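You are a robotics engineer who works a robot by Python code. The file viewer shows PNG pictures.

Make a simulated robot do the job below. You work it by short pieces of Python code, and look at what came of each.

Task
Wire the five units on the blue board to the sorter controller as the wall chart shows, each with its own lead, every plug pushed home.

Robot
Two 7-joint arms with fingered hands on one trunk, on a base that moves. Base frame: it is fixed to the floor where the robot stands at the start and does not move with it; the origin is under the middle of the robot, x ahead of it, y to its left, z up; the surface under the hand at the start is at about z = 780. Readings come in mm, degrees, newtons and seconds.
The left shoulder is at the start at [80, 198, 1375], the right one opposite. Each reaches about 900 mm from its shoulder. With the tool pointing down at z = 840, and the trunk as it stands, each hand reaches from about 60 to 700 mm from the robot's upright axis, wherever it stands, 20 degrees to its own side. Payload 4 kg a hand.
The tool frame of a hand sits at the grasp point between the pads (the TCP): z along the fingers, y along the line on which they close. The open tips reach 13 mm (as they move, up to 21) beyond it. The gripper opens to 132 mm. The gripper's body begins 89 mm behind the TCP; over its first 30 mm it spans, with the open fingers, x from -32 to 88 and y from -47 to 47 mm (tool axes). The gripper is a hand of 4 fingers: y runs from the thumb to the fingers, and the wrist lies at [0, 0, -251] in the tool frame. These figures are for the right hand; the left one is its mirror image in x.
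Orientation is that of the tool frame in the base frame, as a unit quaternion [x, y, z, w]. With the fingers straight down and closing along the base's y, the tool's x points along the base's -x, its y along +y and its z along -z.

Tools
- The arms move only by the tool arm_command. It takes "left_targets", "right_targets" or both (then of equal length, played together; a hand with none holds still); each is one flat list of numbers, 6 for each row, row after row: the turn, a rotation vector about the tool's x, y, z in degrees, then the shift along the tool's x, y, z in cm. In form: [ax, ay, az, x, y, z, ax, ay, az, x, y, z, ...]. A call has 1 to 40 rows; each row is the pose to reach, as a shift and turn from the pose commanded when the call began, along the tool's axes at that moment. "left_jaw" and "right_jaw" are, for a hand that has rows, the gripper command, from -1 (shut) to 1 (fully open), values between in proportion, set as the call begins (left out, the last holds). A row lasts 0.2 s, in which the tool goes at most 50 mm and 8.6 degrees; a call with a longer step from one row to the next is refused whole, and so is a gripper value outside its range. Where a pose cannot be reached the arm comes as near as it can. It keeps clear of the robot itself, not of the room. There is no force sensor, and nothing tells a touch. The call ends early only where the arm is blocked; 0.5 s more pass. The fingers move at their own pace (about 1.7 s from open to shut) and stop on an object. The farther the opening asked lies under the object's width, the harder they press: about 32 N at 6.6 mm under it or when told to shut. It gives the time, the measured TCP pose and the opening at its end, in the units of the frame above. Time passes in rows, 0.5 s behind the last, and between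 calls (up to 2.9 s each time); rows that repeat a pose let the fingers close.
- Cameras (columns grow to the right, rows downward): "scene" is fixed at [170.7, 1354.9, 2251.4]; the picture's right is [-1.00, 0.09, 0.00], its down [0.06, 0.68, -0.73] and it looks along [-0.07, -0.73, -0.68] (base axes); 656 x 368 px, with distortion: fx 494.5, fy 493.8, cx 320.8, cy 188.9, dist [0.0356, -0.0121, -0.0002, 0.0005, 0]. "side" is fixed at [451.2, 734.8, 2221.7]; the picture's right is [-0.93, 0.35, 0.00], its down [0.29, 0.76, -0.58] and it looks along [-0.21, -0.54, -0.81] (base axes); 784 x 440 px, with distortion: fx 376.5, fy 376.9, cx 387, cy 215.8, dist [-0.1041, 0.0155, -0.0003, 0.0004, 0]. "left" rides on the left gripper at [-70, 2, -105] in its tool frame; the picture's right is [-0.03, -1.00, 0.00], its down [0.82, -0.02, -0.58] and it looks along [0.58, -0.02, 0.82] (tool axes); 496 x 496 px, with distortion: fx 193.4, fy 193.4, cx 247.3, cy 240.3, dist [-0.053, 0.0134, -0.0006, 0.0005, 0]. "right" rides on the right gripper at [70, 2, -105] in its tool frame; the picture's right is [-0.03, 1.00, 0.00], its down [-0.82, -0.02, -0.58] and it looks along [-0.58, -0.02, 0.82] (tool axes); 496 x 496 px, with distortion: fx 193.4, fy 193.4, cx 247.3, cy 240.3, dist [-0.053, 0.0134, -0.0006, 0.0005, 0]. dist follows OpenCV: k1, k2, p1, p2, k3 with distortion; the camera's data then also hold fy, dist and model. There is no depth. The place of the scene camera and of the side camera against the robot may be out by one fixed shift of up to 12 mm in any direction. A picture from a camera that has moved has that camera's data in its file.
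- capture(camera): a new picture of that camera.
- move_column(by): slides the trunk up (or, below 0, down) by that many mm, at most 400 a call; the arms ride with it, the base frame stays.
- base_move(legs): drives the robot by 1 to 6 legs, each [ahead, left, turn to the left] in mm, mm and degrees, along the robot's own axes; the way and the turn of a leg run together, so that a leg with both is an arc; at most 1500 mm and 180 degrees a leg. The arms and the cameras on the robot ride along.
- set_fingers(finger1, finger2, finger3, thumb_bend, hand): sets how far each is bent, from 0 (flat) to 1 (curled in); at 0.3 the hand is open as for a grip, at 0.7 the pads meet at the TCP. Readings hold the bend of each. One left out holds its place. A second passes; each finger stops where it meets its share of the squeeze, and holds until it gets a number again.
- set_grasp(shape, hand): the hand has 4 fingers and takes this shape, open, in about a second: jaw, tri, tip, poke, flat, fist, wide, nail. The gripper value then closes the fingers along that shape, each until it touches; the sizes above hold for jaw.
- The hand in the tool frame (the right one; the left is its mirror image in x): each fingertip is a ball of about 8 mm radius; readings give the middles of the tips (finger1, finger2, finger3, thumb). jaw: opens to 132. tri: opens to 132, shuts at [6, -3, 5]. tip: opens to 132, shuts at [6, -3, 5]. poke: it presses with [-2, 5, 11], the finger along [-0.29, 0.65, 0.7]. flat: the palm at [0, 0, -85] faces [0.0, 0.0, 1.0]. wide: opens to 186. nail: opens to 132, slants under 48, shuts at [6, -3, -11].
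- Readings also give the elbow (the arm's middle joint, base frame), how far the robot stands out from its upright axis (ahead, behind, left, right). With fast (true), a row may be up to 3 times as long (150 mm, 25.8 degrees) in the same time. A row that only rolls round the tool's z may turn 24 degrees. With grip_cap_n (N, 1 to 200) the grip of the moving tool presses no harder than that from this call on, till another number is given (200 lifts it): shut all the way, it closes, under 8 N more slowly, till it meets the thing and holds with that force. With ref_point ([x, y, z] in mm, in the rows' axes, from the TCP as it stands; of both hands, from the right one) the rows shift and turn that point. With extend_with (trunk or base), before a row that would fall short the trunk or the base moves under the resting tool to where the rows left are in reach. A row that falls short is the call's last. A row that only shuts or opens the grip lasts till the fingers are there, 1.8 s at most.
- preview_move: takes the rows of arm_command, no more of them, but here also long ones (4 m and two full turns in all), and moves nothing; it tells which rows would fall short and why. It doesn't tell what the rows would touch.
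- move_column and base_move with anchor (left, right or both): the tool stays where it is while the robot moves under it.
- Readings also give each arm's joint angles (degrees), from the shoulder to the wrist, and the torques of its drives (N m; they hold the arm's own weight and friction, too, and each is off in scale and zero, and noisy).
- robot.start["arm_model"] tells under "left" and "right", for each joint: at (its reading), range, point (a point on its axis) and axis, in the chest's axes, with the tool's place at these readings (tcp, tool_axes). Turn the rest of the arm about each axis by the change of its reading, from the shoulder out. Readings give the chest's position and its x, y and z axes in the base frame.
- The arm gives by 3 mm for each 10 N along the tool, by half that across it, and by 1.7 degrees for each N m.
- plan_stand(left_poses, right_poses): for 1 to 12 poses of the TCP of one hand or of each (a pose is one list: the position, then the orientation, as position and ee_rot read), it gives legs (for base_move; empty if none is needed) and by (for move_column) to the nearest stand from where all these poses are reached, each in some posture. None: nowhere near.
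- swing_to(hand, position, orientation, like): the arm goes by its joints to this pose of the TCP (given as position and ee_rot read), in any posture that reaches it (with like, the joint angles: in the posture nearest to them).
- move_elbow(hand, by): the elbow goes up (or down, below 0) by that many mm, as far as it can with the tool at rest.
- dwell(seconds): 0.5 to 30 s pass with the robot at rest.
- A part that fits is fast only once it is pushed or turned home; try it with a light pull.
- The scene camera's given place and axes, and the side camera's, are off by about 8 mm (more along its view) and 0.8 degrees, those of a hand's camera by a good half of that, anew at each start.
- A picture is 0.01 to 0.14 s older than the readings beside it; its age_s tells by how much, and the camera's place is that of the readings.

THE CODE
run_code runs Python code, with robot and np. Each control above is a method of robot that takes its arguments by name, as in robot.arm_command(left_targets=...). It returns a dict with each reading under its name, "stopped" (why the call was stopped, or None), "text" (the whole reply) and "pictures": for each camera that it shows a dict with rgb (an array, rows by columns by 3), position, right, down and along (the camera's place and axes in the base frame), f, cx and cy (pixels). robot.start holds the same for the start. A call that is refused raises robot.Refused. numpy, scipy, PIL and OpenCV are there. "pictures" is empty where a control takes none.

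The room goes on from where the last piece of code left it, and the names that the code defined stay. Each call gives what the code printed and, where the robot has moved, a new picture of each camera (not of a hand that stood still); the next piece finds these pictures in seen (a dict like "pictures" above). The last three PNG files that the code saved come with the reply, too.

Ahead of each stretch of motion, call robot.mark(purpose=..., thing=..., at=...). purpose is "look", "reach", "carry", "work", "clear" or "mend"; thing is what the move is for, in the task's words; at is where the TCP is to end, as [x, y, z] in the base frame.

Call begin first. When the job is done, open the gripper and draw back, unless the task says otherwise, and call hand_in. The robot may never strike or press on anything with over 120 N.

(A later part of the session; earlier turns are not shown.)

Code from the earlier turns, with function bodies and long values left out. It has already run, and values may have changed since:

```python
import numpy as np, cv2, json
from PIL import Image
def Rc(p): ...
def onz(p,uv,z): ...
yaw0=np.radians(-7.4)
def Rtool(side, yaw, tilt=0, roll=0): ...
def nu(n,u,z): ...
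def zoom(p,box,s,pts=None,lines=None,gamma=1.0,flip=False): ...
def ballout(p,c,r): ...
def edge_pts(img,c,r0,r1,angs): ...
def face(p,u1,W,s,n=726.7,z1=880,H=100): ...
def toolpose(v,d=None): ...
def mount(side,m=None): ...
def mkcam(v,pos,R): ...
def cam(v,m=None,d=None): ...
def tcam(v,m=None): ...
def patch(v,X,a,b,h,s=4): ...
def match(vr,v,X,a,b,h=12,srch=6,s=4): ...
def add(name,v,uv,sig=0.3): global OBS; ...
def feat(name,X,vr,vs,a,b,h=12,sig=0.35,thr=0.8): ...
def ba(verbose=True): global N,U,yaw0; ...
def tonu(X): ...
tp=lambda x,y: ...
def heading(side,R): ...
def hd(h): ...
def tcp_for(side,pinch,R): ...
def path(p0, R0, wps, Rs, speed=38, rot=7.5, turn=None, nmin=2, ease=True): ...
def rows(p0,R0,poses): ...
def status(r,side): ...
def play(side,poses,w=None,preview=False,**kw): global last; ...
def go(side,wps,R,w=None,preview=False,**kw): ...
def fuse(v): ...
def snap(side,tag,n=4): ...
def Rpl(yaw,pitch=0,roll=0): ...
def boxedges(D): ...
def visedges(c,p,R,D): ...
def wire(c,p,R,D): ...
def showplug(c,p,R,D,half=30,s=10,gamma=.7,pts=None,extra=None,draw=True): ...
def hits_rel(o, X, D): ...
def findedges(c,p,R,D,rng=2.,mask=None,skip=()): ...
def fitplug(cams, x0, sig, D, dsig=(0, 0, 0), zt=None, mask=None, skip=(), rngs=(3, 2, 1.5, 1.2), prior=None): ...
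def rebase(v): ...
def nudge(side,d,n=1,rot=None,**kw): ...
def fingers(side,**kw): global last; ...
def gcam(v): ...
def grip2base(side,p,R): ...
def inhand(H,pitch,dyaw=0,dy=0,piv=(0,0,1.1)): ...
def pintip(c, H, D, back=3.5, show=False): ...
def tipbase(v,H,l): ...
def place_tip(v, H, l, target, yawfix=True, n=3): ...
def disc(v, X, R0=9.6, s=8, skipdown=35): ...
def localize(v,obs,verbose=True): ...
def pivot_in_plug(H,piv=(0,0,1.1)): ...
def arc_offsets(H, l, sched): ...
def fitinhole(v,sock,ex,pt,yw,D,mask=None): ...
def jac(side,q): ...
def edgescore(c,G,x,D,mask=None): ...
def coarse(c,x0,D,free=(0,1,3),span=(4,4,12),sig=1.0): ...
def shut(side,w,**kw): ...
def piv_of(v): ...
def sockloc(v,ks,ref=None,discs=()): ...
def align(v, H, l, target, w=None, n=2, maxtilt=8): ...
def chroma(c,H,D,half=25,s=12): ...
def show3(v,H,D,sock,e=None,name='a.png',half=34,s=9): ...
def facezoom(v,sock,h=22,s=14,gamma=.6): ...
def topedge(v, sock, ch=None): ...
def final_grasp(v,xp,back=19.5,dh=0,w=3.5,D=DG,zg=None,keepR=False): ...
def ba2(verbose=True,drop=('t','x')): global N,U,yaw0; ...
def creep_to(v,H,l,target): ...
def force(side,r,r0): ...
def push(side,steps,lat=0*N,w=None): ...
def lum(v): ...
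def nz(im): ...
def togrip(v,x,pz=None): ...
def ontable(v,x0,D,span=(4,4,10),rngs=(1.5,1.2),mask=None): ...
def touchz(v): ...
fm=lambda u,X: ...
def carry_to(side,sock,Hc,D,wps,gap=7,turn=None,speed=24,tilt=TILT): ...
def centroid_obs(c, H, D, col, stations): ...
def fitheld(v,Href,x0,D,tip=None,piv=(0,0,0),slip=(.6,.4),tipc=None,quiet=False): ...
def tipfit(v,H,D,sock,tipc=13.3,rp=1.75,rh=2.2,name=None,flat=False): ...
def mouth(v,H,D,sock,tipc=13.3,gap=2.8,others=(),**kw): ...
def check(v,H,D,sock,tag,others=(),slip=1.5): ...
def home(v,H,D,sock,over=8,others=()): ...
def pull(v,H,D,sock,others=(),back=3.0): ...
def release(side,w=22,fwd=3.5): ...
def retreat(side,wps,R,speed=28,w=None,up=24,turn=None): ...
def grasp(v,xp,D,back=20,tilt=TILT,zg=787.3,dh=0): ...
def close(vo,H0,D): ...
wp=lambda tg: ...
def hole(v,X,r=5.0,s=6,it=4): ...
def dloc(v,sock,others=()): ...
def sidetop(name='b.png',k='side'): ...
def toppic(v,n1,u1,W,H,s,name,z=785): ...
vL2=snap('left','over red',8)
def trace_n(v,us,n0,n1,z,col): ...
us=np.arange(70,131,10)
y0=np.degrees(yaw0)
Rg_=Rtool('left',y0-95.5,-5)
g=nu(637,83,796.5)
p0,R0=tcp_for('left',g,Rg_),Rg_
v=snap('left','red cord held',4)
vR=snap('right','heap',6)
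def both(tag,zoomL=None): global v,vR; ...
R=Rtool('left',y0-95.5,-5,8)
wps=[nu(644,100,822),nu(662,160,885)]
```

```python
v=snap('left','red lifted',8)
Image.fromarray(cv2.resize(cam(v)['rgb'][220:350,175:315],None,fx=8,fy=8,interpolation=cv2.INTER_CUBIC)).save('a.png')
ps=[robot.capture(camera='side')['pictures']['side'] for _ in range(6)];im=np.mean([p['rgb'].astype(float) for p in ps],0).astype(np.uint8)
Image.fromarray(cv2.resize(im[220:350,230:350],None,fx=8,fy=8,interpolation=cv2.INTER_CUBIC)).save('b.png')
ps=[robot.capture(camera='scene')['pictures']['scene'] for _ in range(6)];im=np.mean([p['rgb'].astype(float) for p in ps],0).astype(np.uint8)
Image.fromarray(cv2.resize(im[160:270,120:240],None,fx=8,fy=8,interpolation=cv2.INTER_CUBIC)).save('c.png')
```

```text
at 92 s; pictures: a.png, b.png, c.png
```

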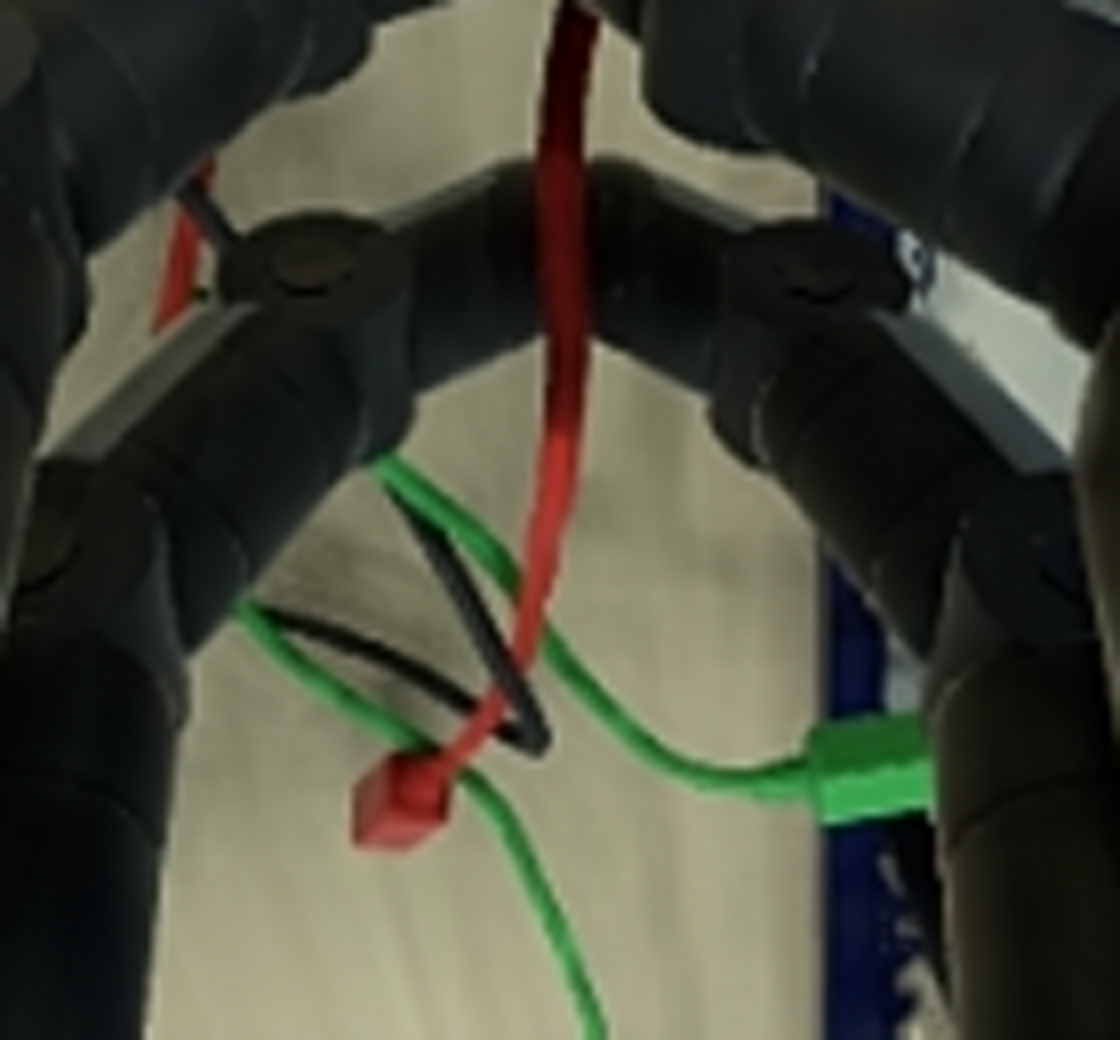

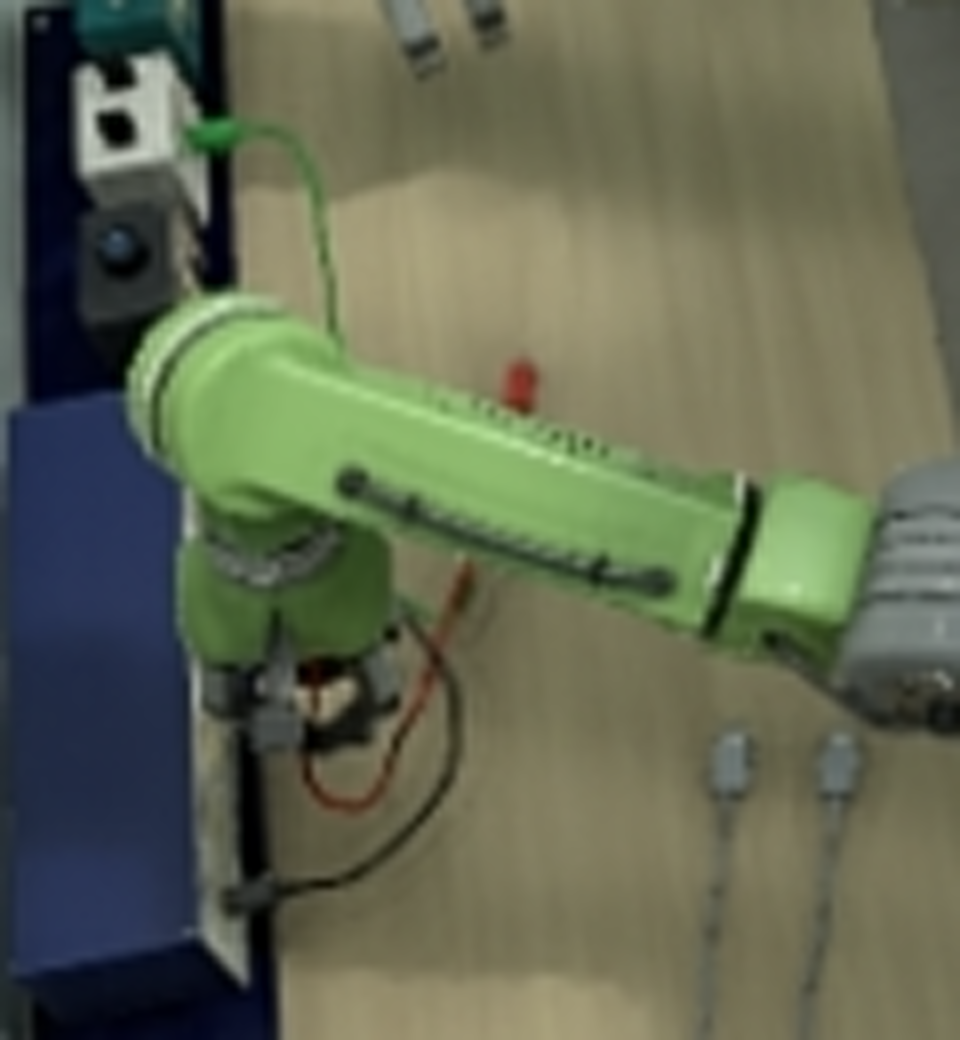

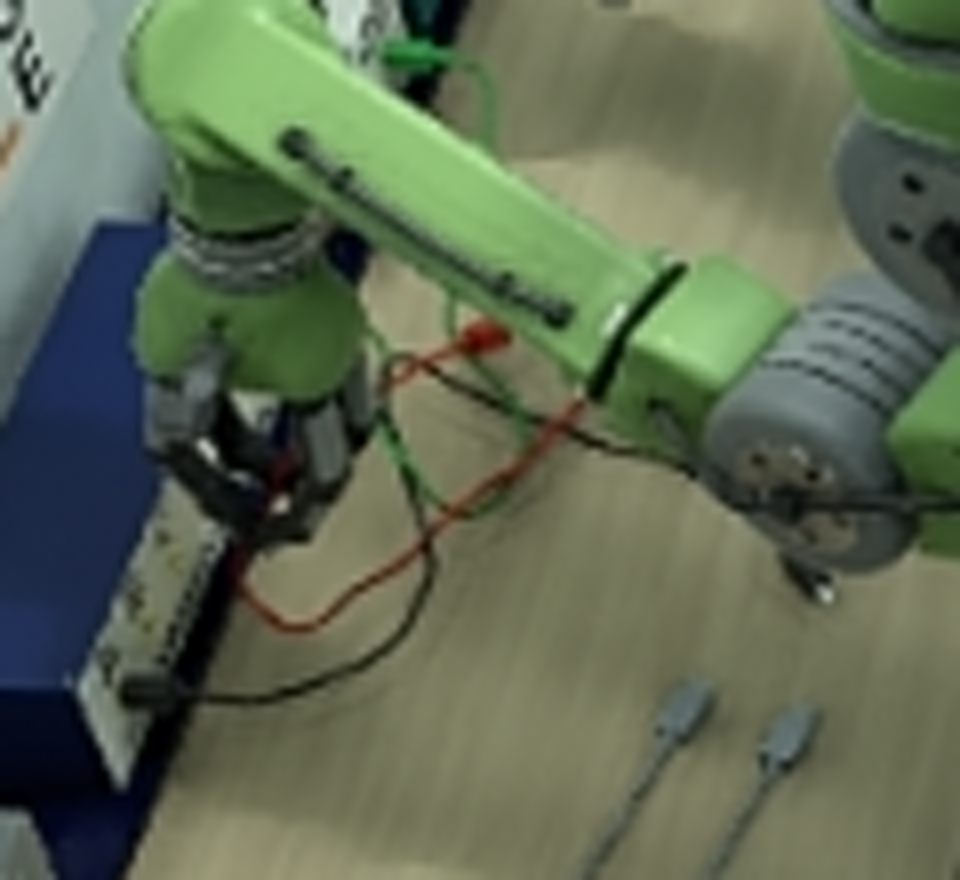

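```python
R=Rtool('left',y0-95.5,-5,20)
wps=[nu(664,190,930),nu(664,200,985)]
print(go('left',wps,R,speed=16,preview=True)['text'][:200])
robot.mark(purpose='work',thing='red lead: draw its end out from under the black lead',at=tcp_for('left',wps[-1],R).tolist())
go('left',wps,R,speed=16)
both('red lifted 2')
def fix(k,box,name,s=8,n=5):
    ps=[robot.capture(camera=k)['pictures'][k] for _ in range(n)];im=np.mean([p['rgb'].astype(float) for p in ps],0).astype(np.uint8)
    Image.fromarray(cv2.resize(im[box[1]:box[3],box[0]:box[2]],None,fx=s,fy=s,interpolation=cv2.INTER_CUBIC)).save(name);return ps[0]
fix('scene',(120,160,240,270),'b.png');
```

```text
every row is in reach
left fingertips at the last pose, as now bent (base frame): [[686.0, 143.0, 986.0], [681.0, 108.0, 983.0], [687.0, 106.0, 986.0], [692.0, 142.0, 989.0]]
t=93.8 stop=None left pinch nu=[661.75 198.71 984.28] head=-101.76 zax=[ 0.3466  0.056  -0.9363] w=0.0 meas-cmd=[-2.17 -1.31 -0.65] rot=[ 0.2   0.07 -0.22]
  tips [[-17.3, 5.1, 5.2], [17.6, 3.2, 5.4], [18.1, -4.1, 4.7], [-17.4, -2.3, 4.1]] bend [0.71, 0.72, 0.72, 0.7]
  q [-19.4, -27.4, 88.3, 69.8, 110.8, 146.4, -50.2] tau [-0.74, 7.06, 12.38, 5.33, -0.47, -0.23, 0.04] chest z 1254.8
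at 94 s; pictures: scene, left, side, a.png, c.png, b.png
```

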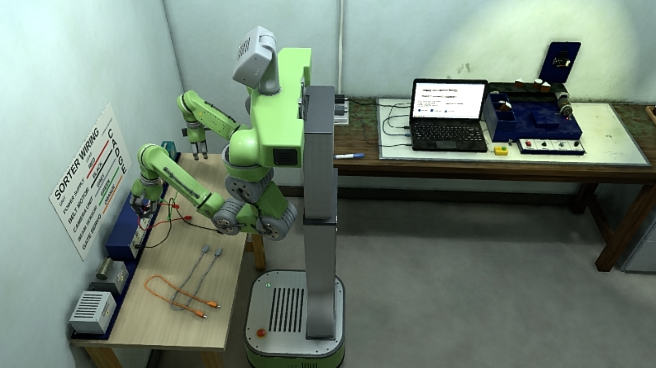

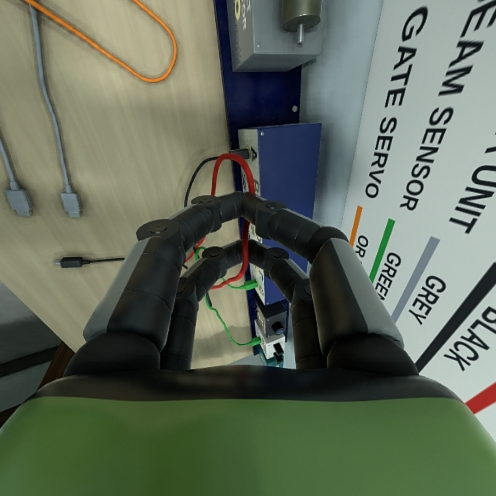

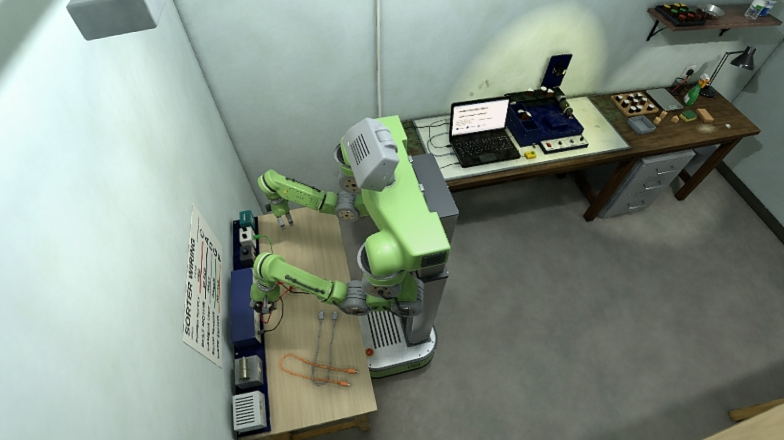

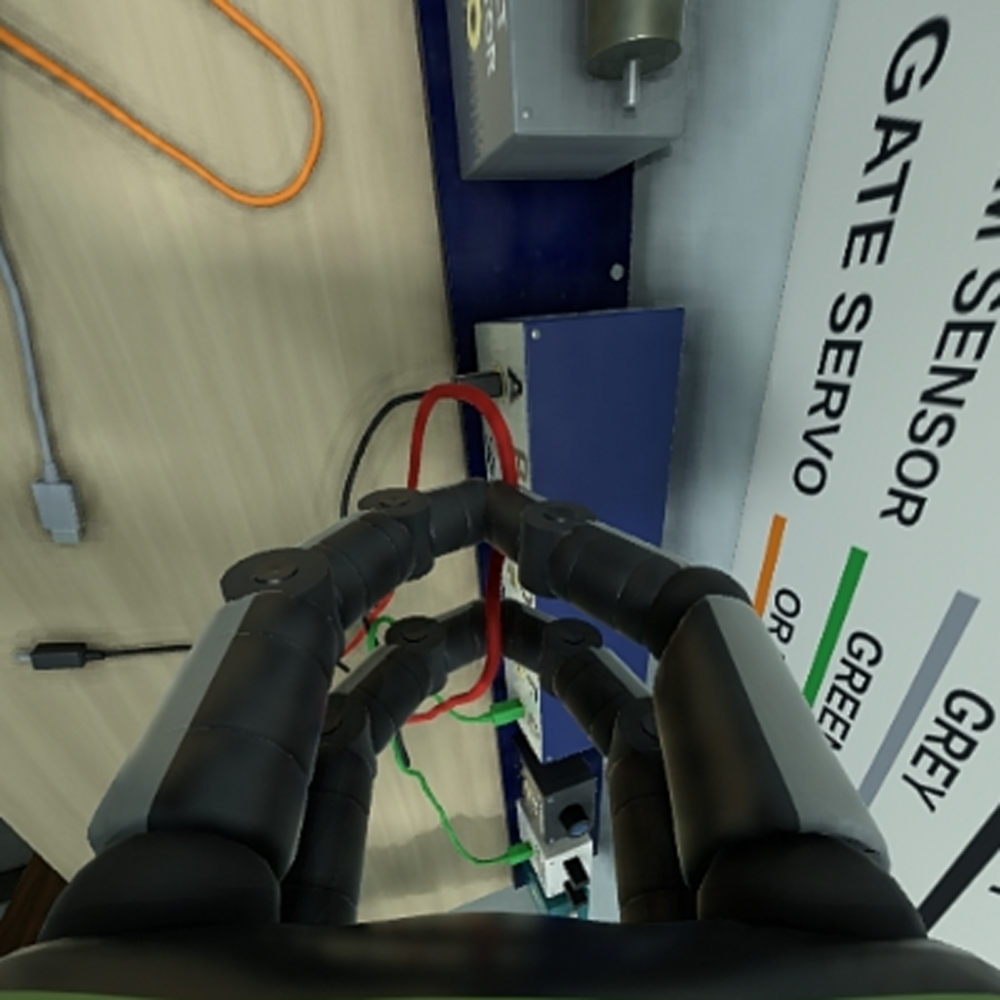

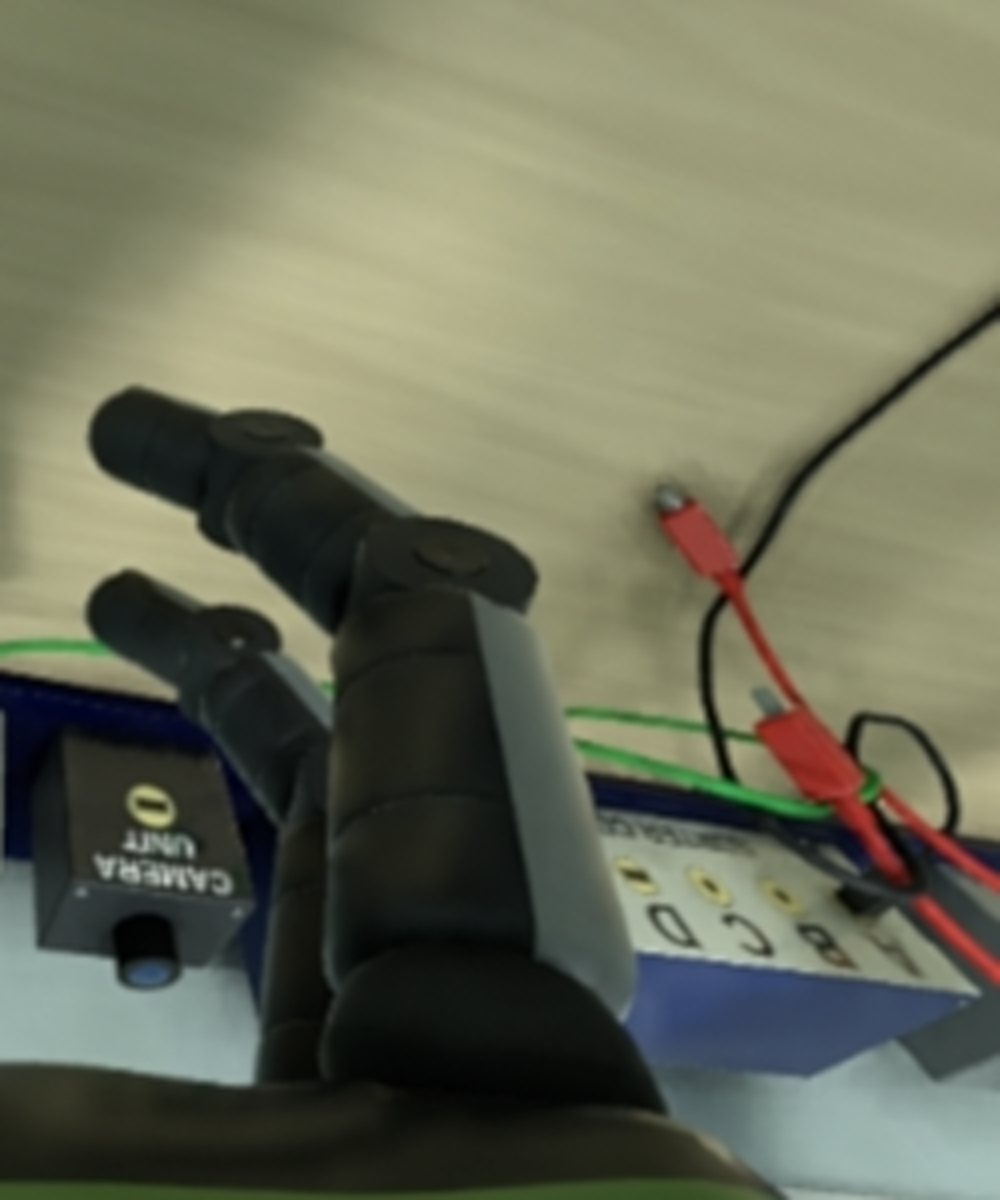

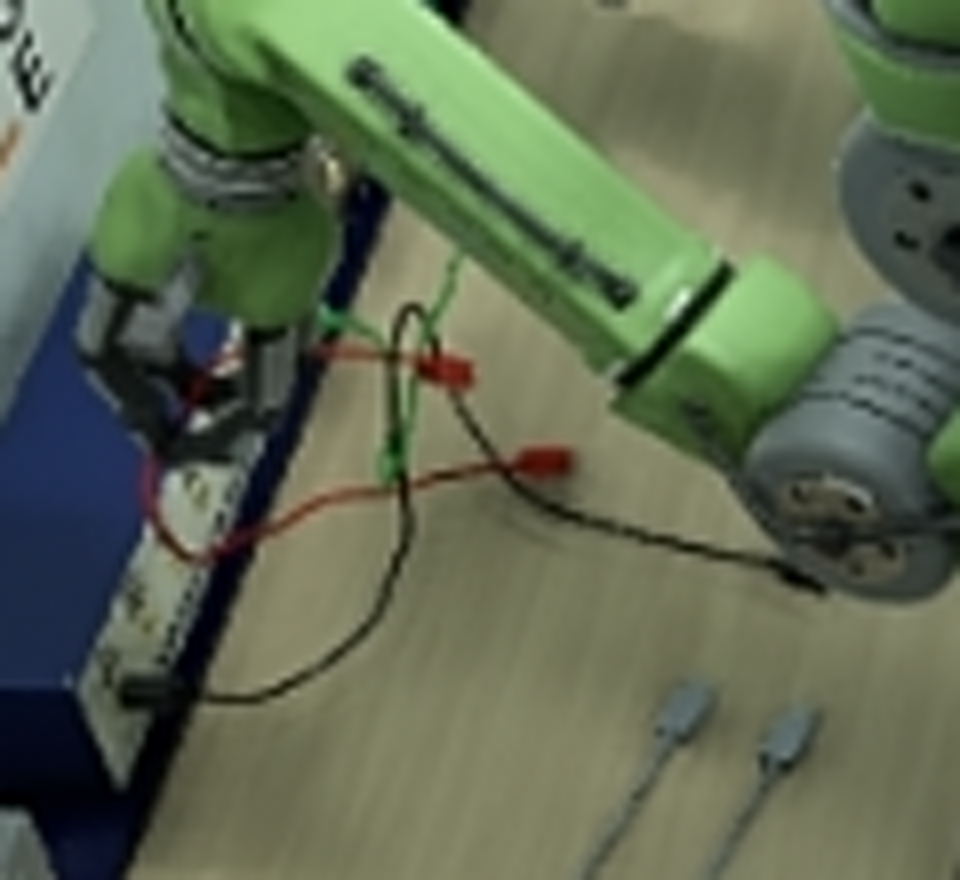

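```python
sc=fix('scene',(140,185,210,255),'b.png',s=14,n=10);sd=fix('side',(240,240,320,340),'a.png',s=11,n=10)
vR=snap('right','heap',8)
Image.fromarray(cv2.resize(cam(vR)['rgb'][210:360,376:496],None,fx=8,fy=8,interpolation=cv2.INTER_CUBIC)).save('c.png')
def tri2(obs):
    A=np.zeros((3,3));b=np.zeros(3);L=[]
    for c,uv in obs:
        o=np.array(c['position'],float);d=onz(c,np.array(uv,float),700)-o;d/=np.linalg.norm(d);M=np.eye(3)-np.outer(d,d);A+=M;b+=M@o;L.append((o,M))
    X=np.linalg.solve(A,b);return tonu(X).round(0),[round(float(np.linalg.norm(M@(X-o))),1) for o,M in L]
cR=cam(vR)
S=lambda x,y:(120+x/8-.5,160+y/8-.5);Q=lambda x,y:(246+x/4-.5,100+y/4-.5)
for nm,a,b in [('r1',S(452,372),Q(808,755)),('r2',S(547,462),Q(697,540)),('greenU',S(390,470),Q(878,780)),('blackloop',S(413,305),Q(800,845))]:
    print(nm,tri2([(sc,a),(cR,b)]))
```

```text
r1 (array([605.,  34., 885.]), [3.9, 3.9])
r2 (array([575.,  29., 819.]), [0.8, 0.8])
greenU (array([621.,  90., 873.]), [5.6, 5.6])
blackloop (array([619.,  18., 910.]), [8.2, 8.2])
at 94 s; pictures: b.png, a.png, c.png
```

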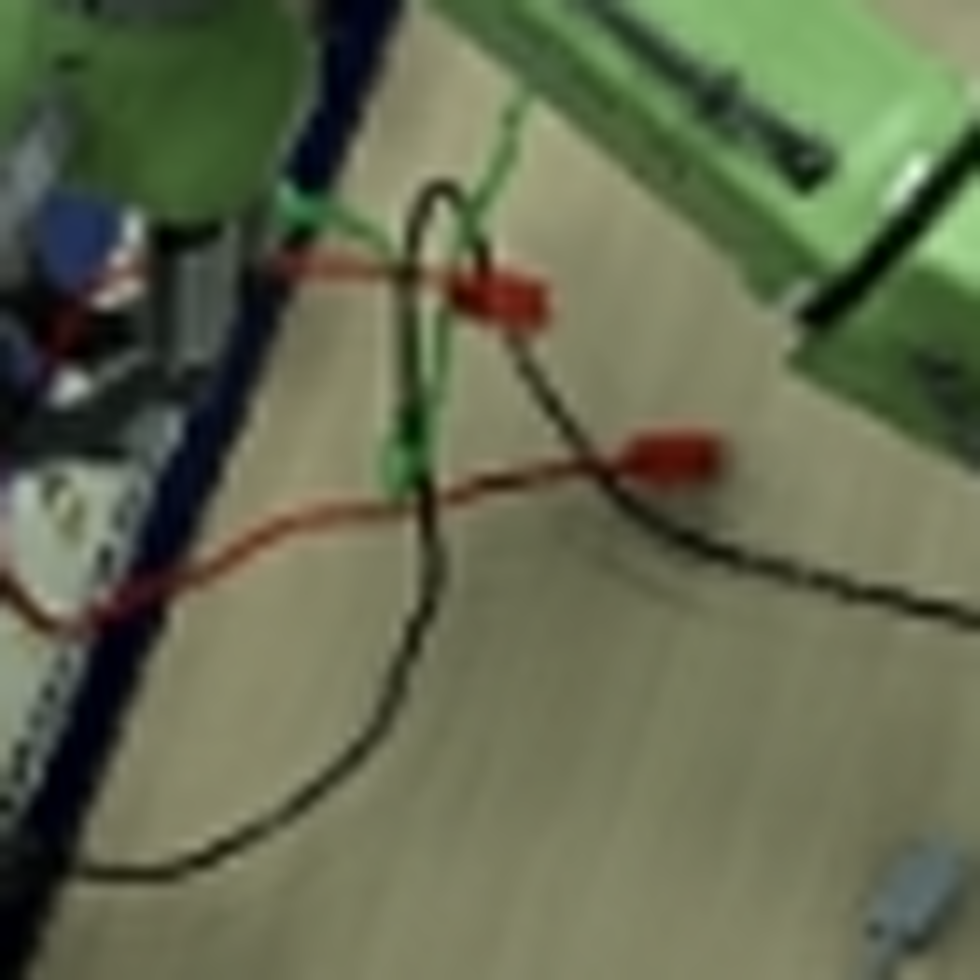

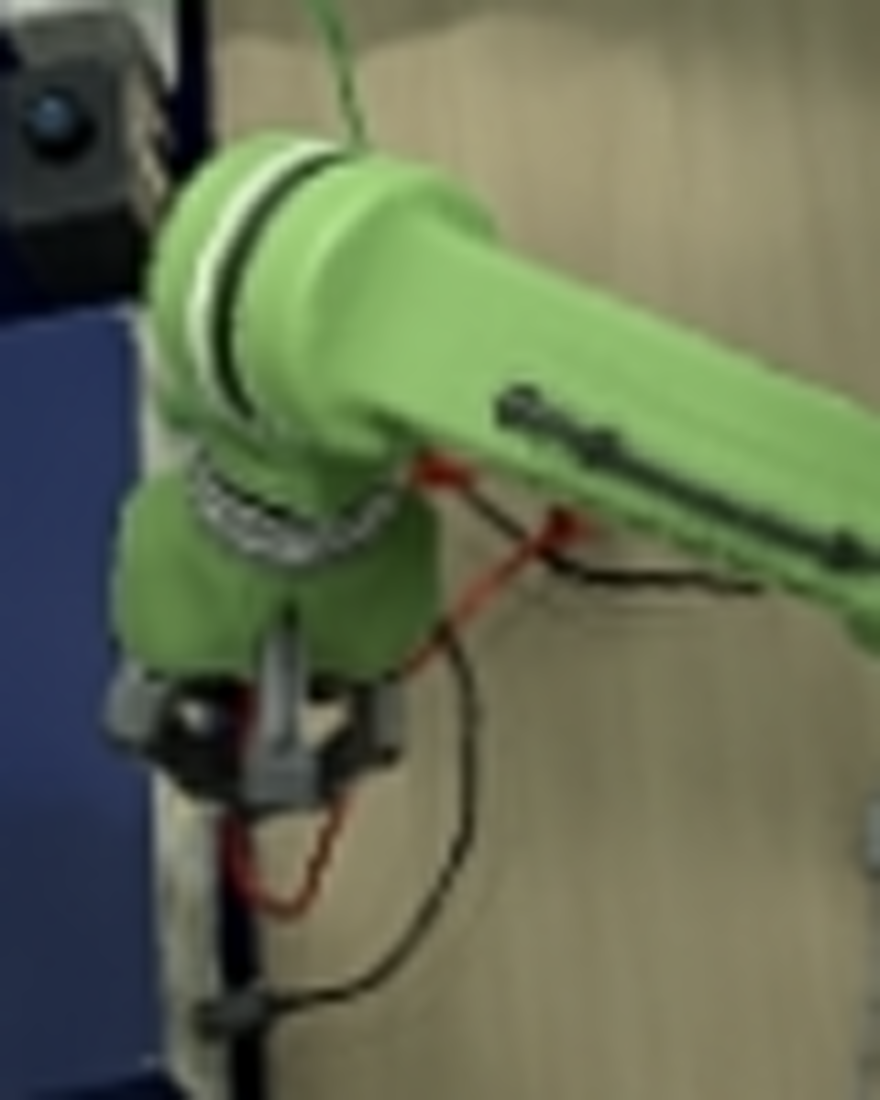

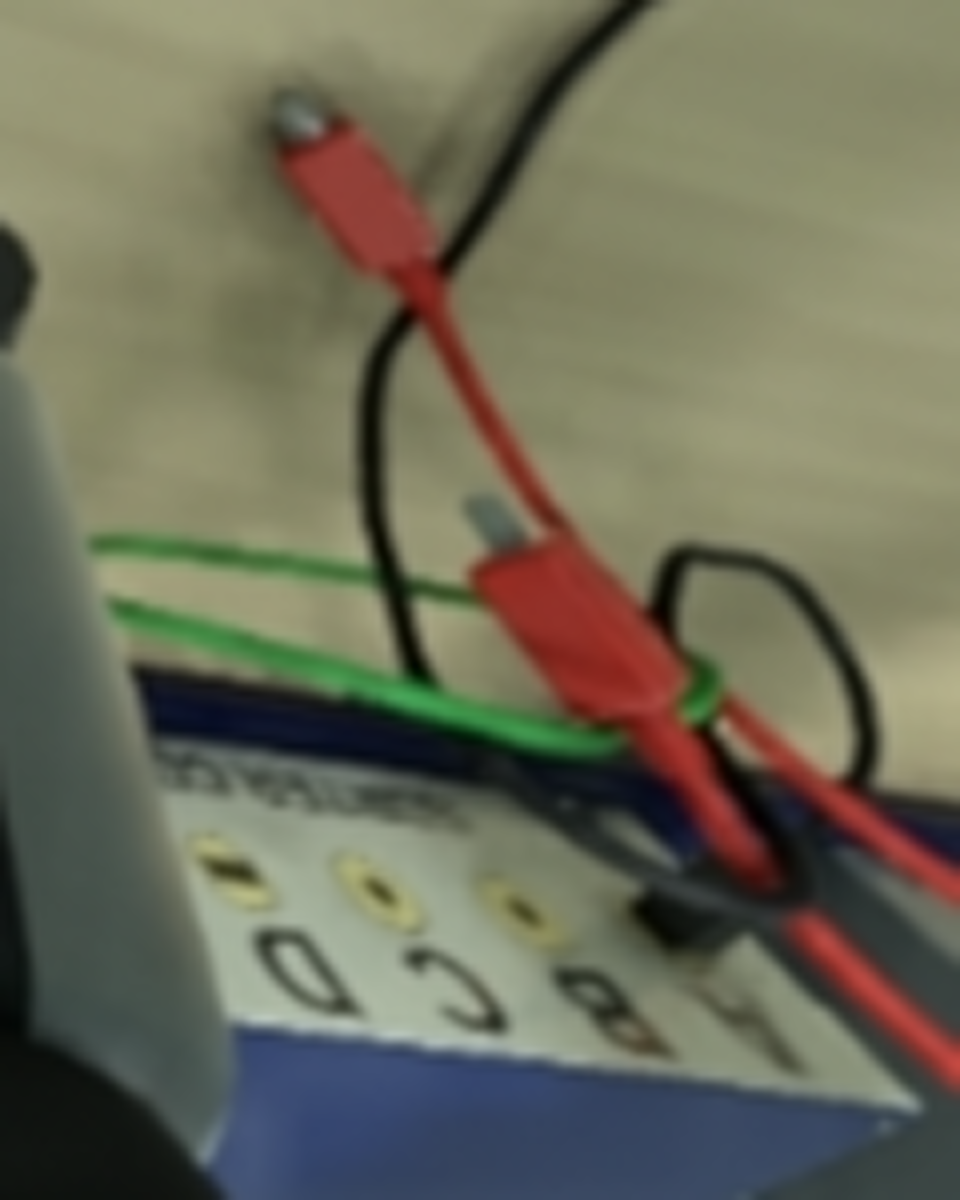

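```python
R=Rtool('left',y0-92,-16,33)
wps=[nu(690,200,1015),nu(712,212,1066)]
print(go('left',wps,R,speed=14,preview=True)['text'][:300])
p_=tcp_for('left',wps[-1],R)
print('hand extent n',max(tonu(p_+R@np.array([x,y,z]))[0] for x in (-88,32) for y in (-55,55) for z in (-120,-40)))
robot.mark(purpose='work',thing='red lead: draw its end out from under the black lead',at=p_.tolist())
go('left',wps,R,speed=14)
both('red lifted 3')
sc=fix('scene',(120,160,240,270),'b.png');
```

```text
every row is in reach
left fingertips at the last pose, as now bent (base frame): [[729.0, 148.0, 1071.0], [730.0, 113.0, 1064.0], [736.0, 112.0, 1068.0], [734.0, 147.0, 1076.0]]
hand extent n 735.7516966443226
t=96.1 stop=None left pinch nu=[ 710.69  210.84 1067.91] head=-90.99 zax=[ 0.5352  0.2564 -0.8049] w=0.0 meas-cmd=[-1.29 -1.16  1.91] rot=[ 0.04 -0.12 -0.15]
  tips [[-17.3, 5.1, 5.2], [17.6, 3.2, 5.4], [18.1, -4.1, 4.7], [-17.4, -2.3, 4.1]] bend [0.71, 0.72, 0.72, 0.7]
  q [-25.6, -16.3, 87.8, 66.6, 94.3, 143.0, -45.8] tau [-0.47, 8.98, 11.82, 4.92, -0.54, -0.54, 0.0] chest z 1257.0
at 101 s; pictures: scene, left, side, a.png, c.png, b.png
```

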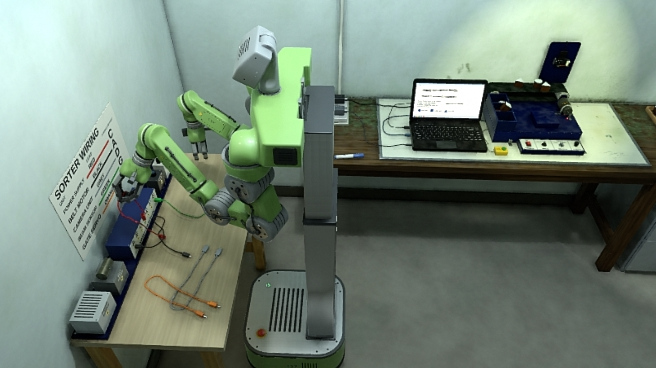

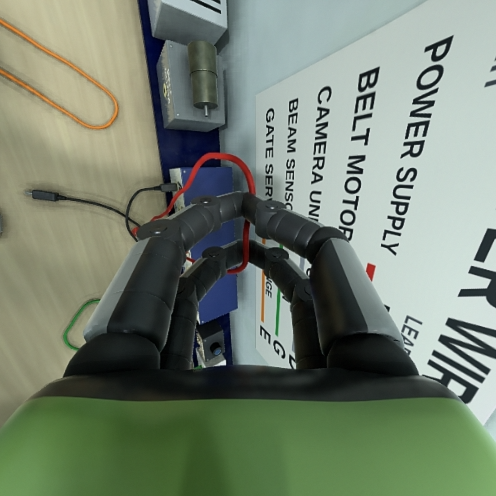

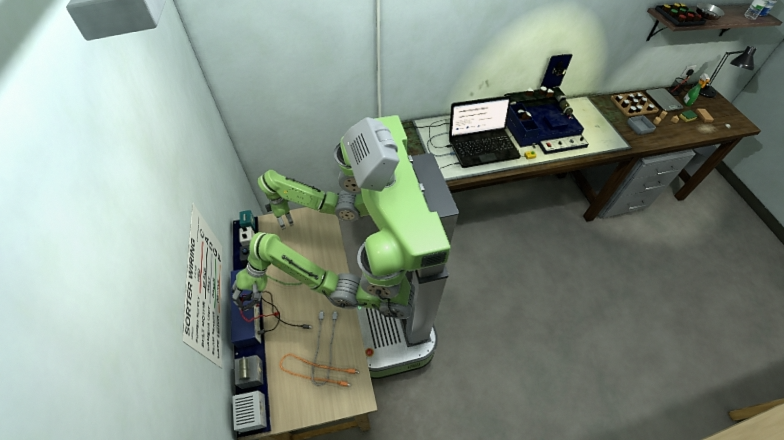

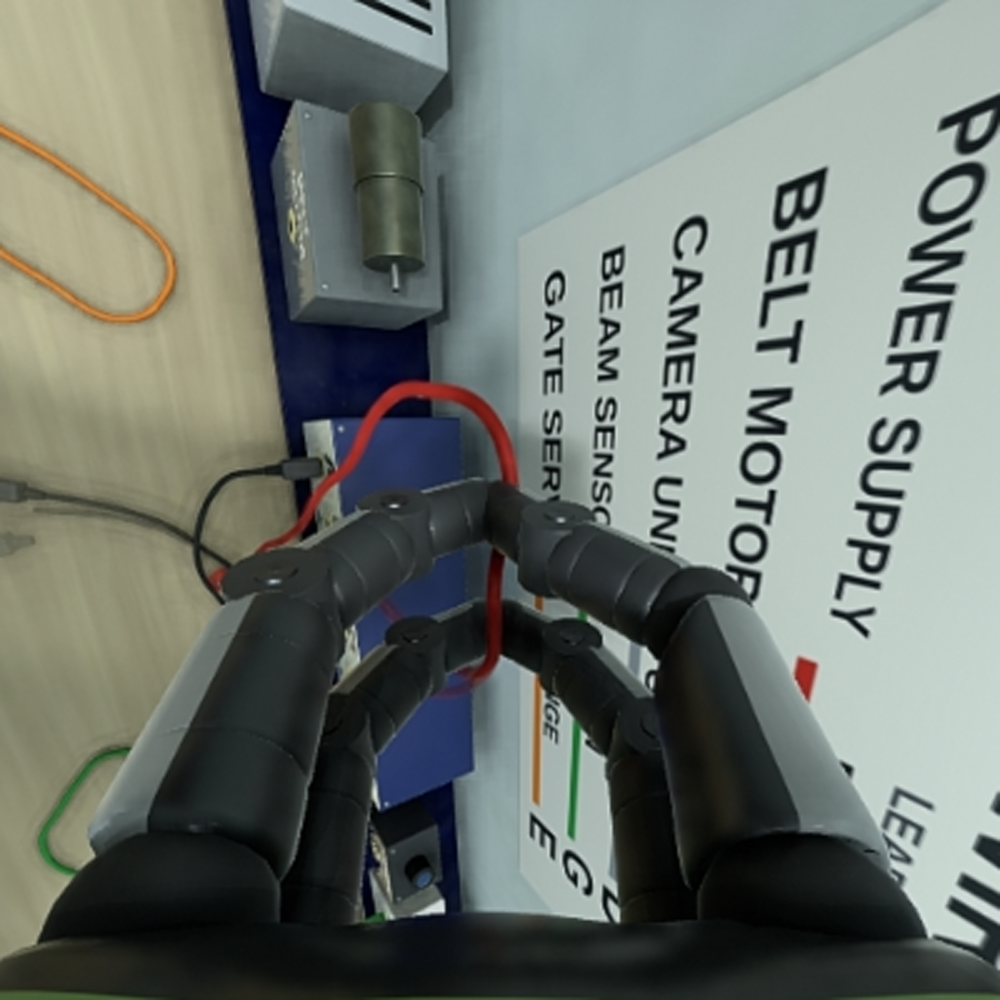

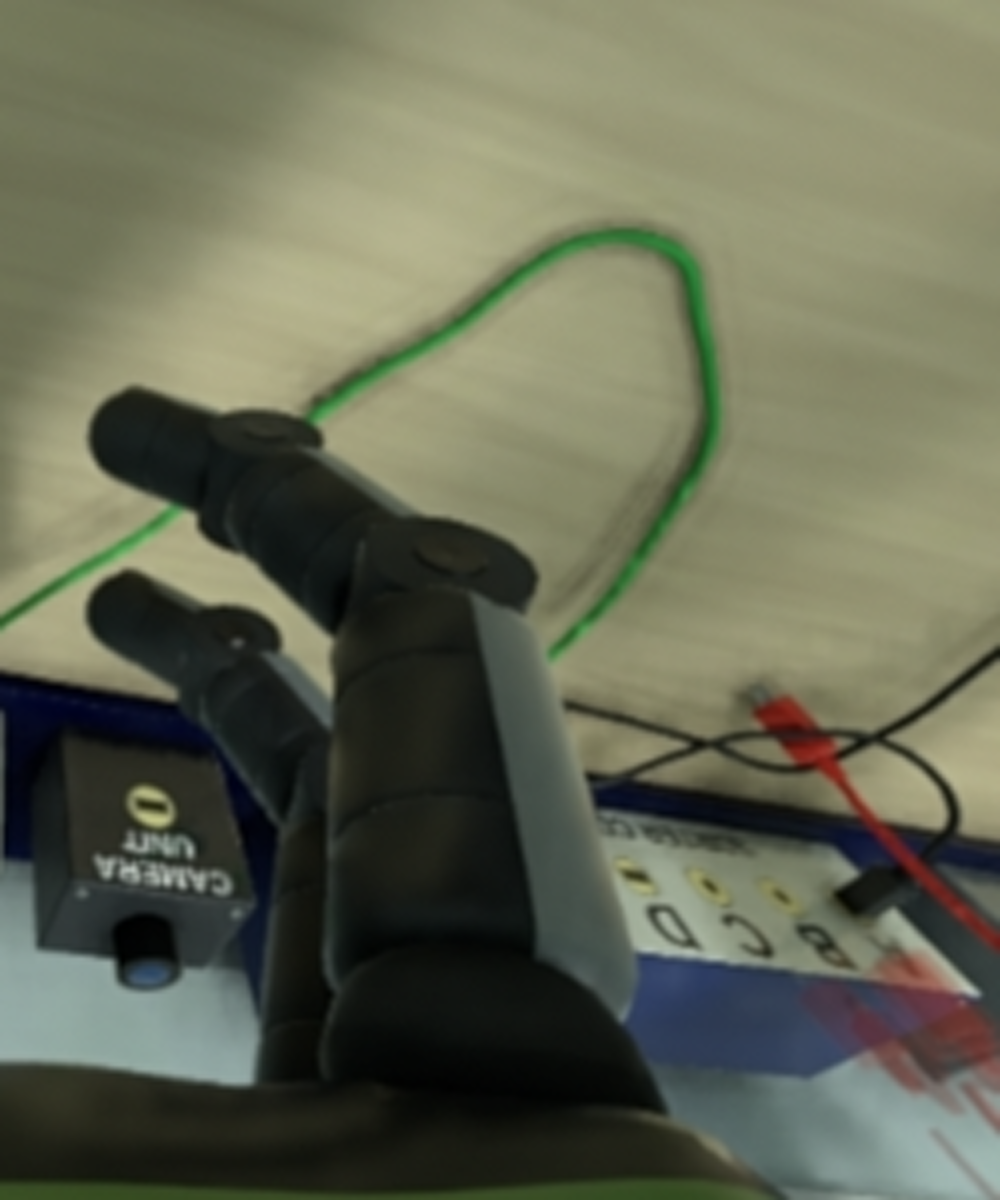

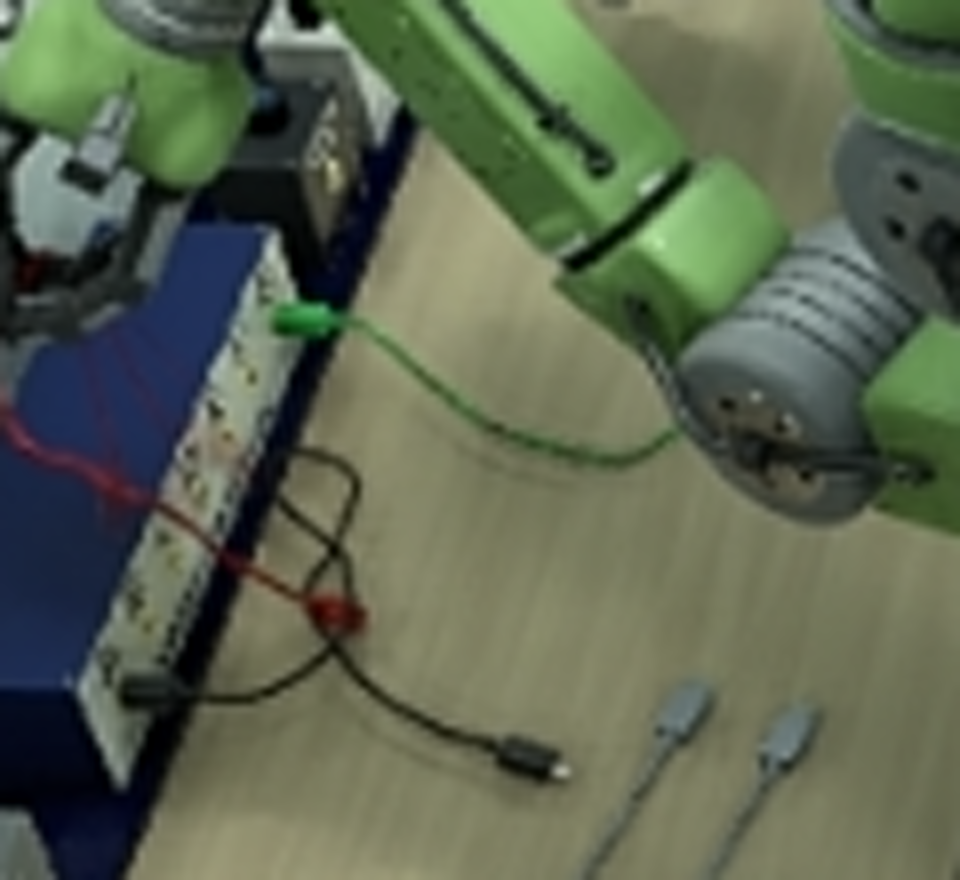

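```python
vR=snap('right','heap',6);cR=cam(vR)
Image.fromarray(cv2.resize(cR['rgb'][230:420,356:496],None,fx=6,fy=6,interpolation=cv2.INTER_CUBIC)).save('c.png')
sc=fix('scene',(105,180,215,275),'b.png',s=10,n=6);sd=fix('side',(225,255,345,355),'a.png',s=9,n=6)
Image.fromarray(cv2.resize(cR['rgb'],None,fx=2,fy=2,interpolation=cv2.INTER_CUBIC)).save('d.png')
```

```text
at 111 s; pictures: b.png, a.png, d.png
```

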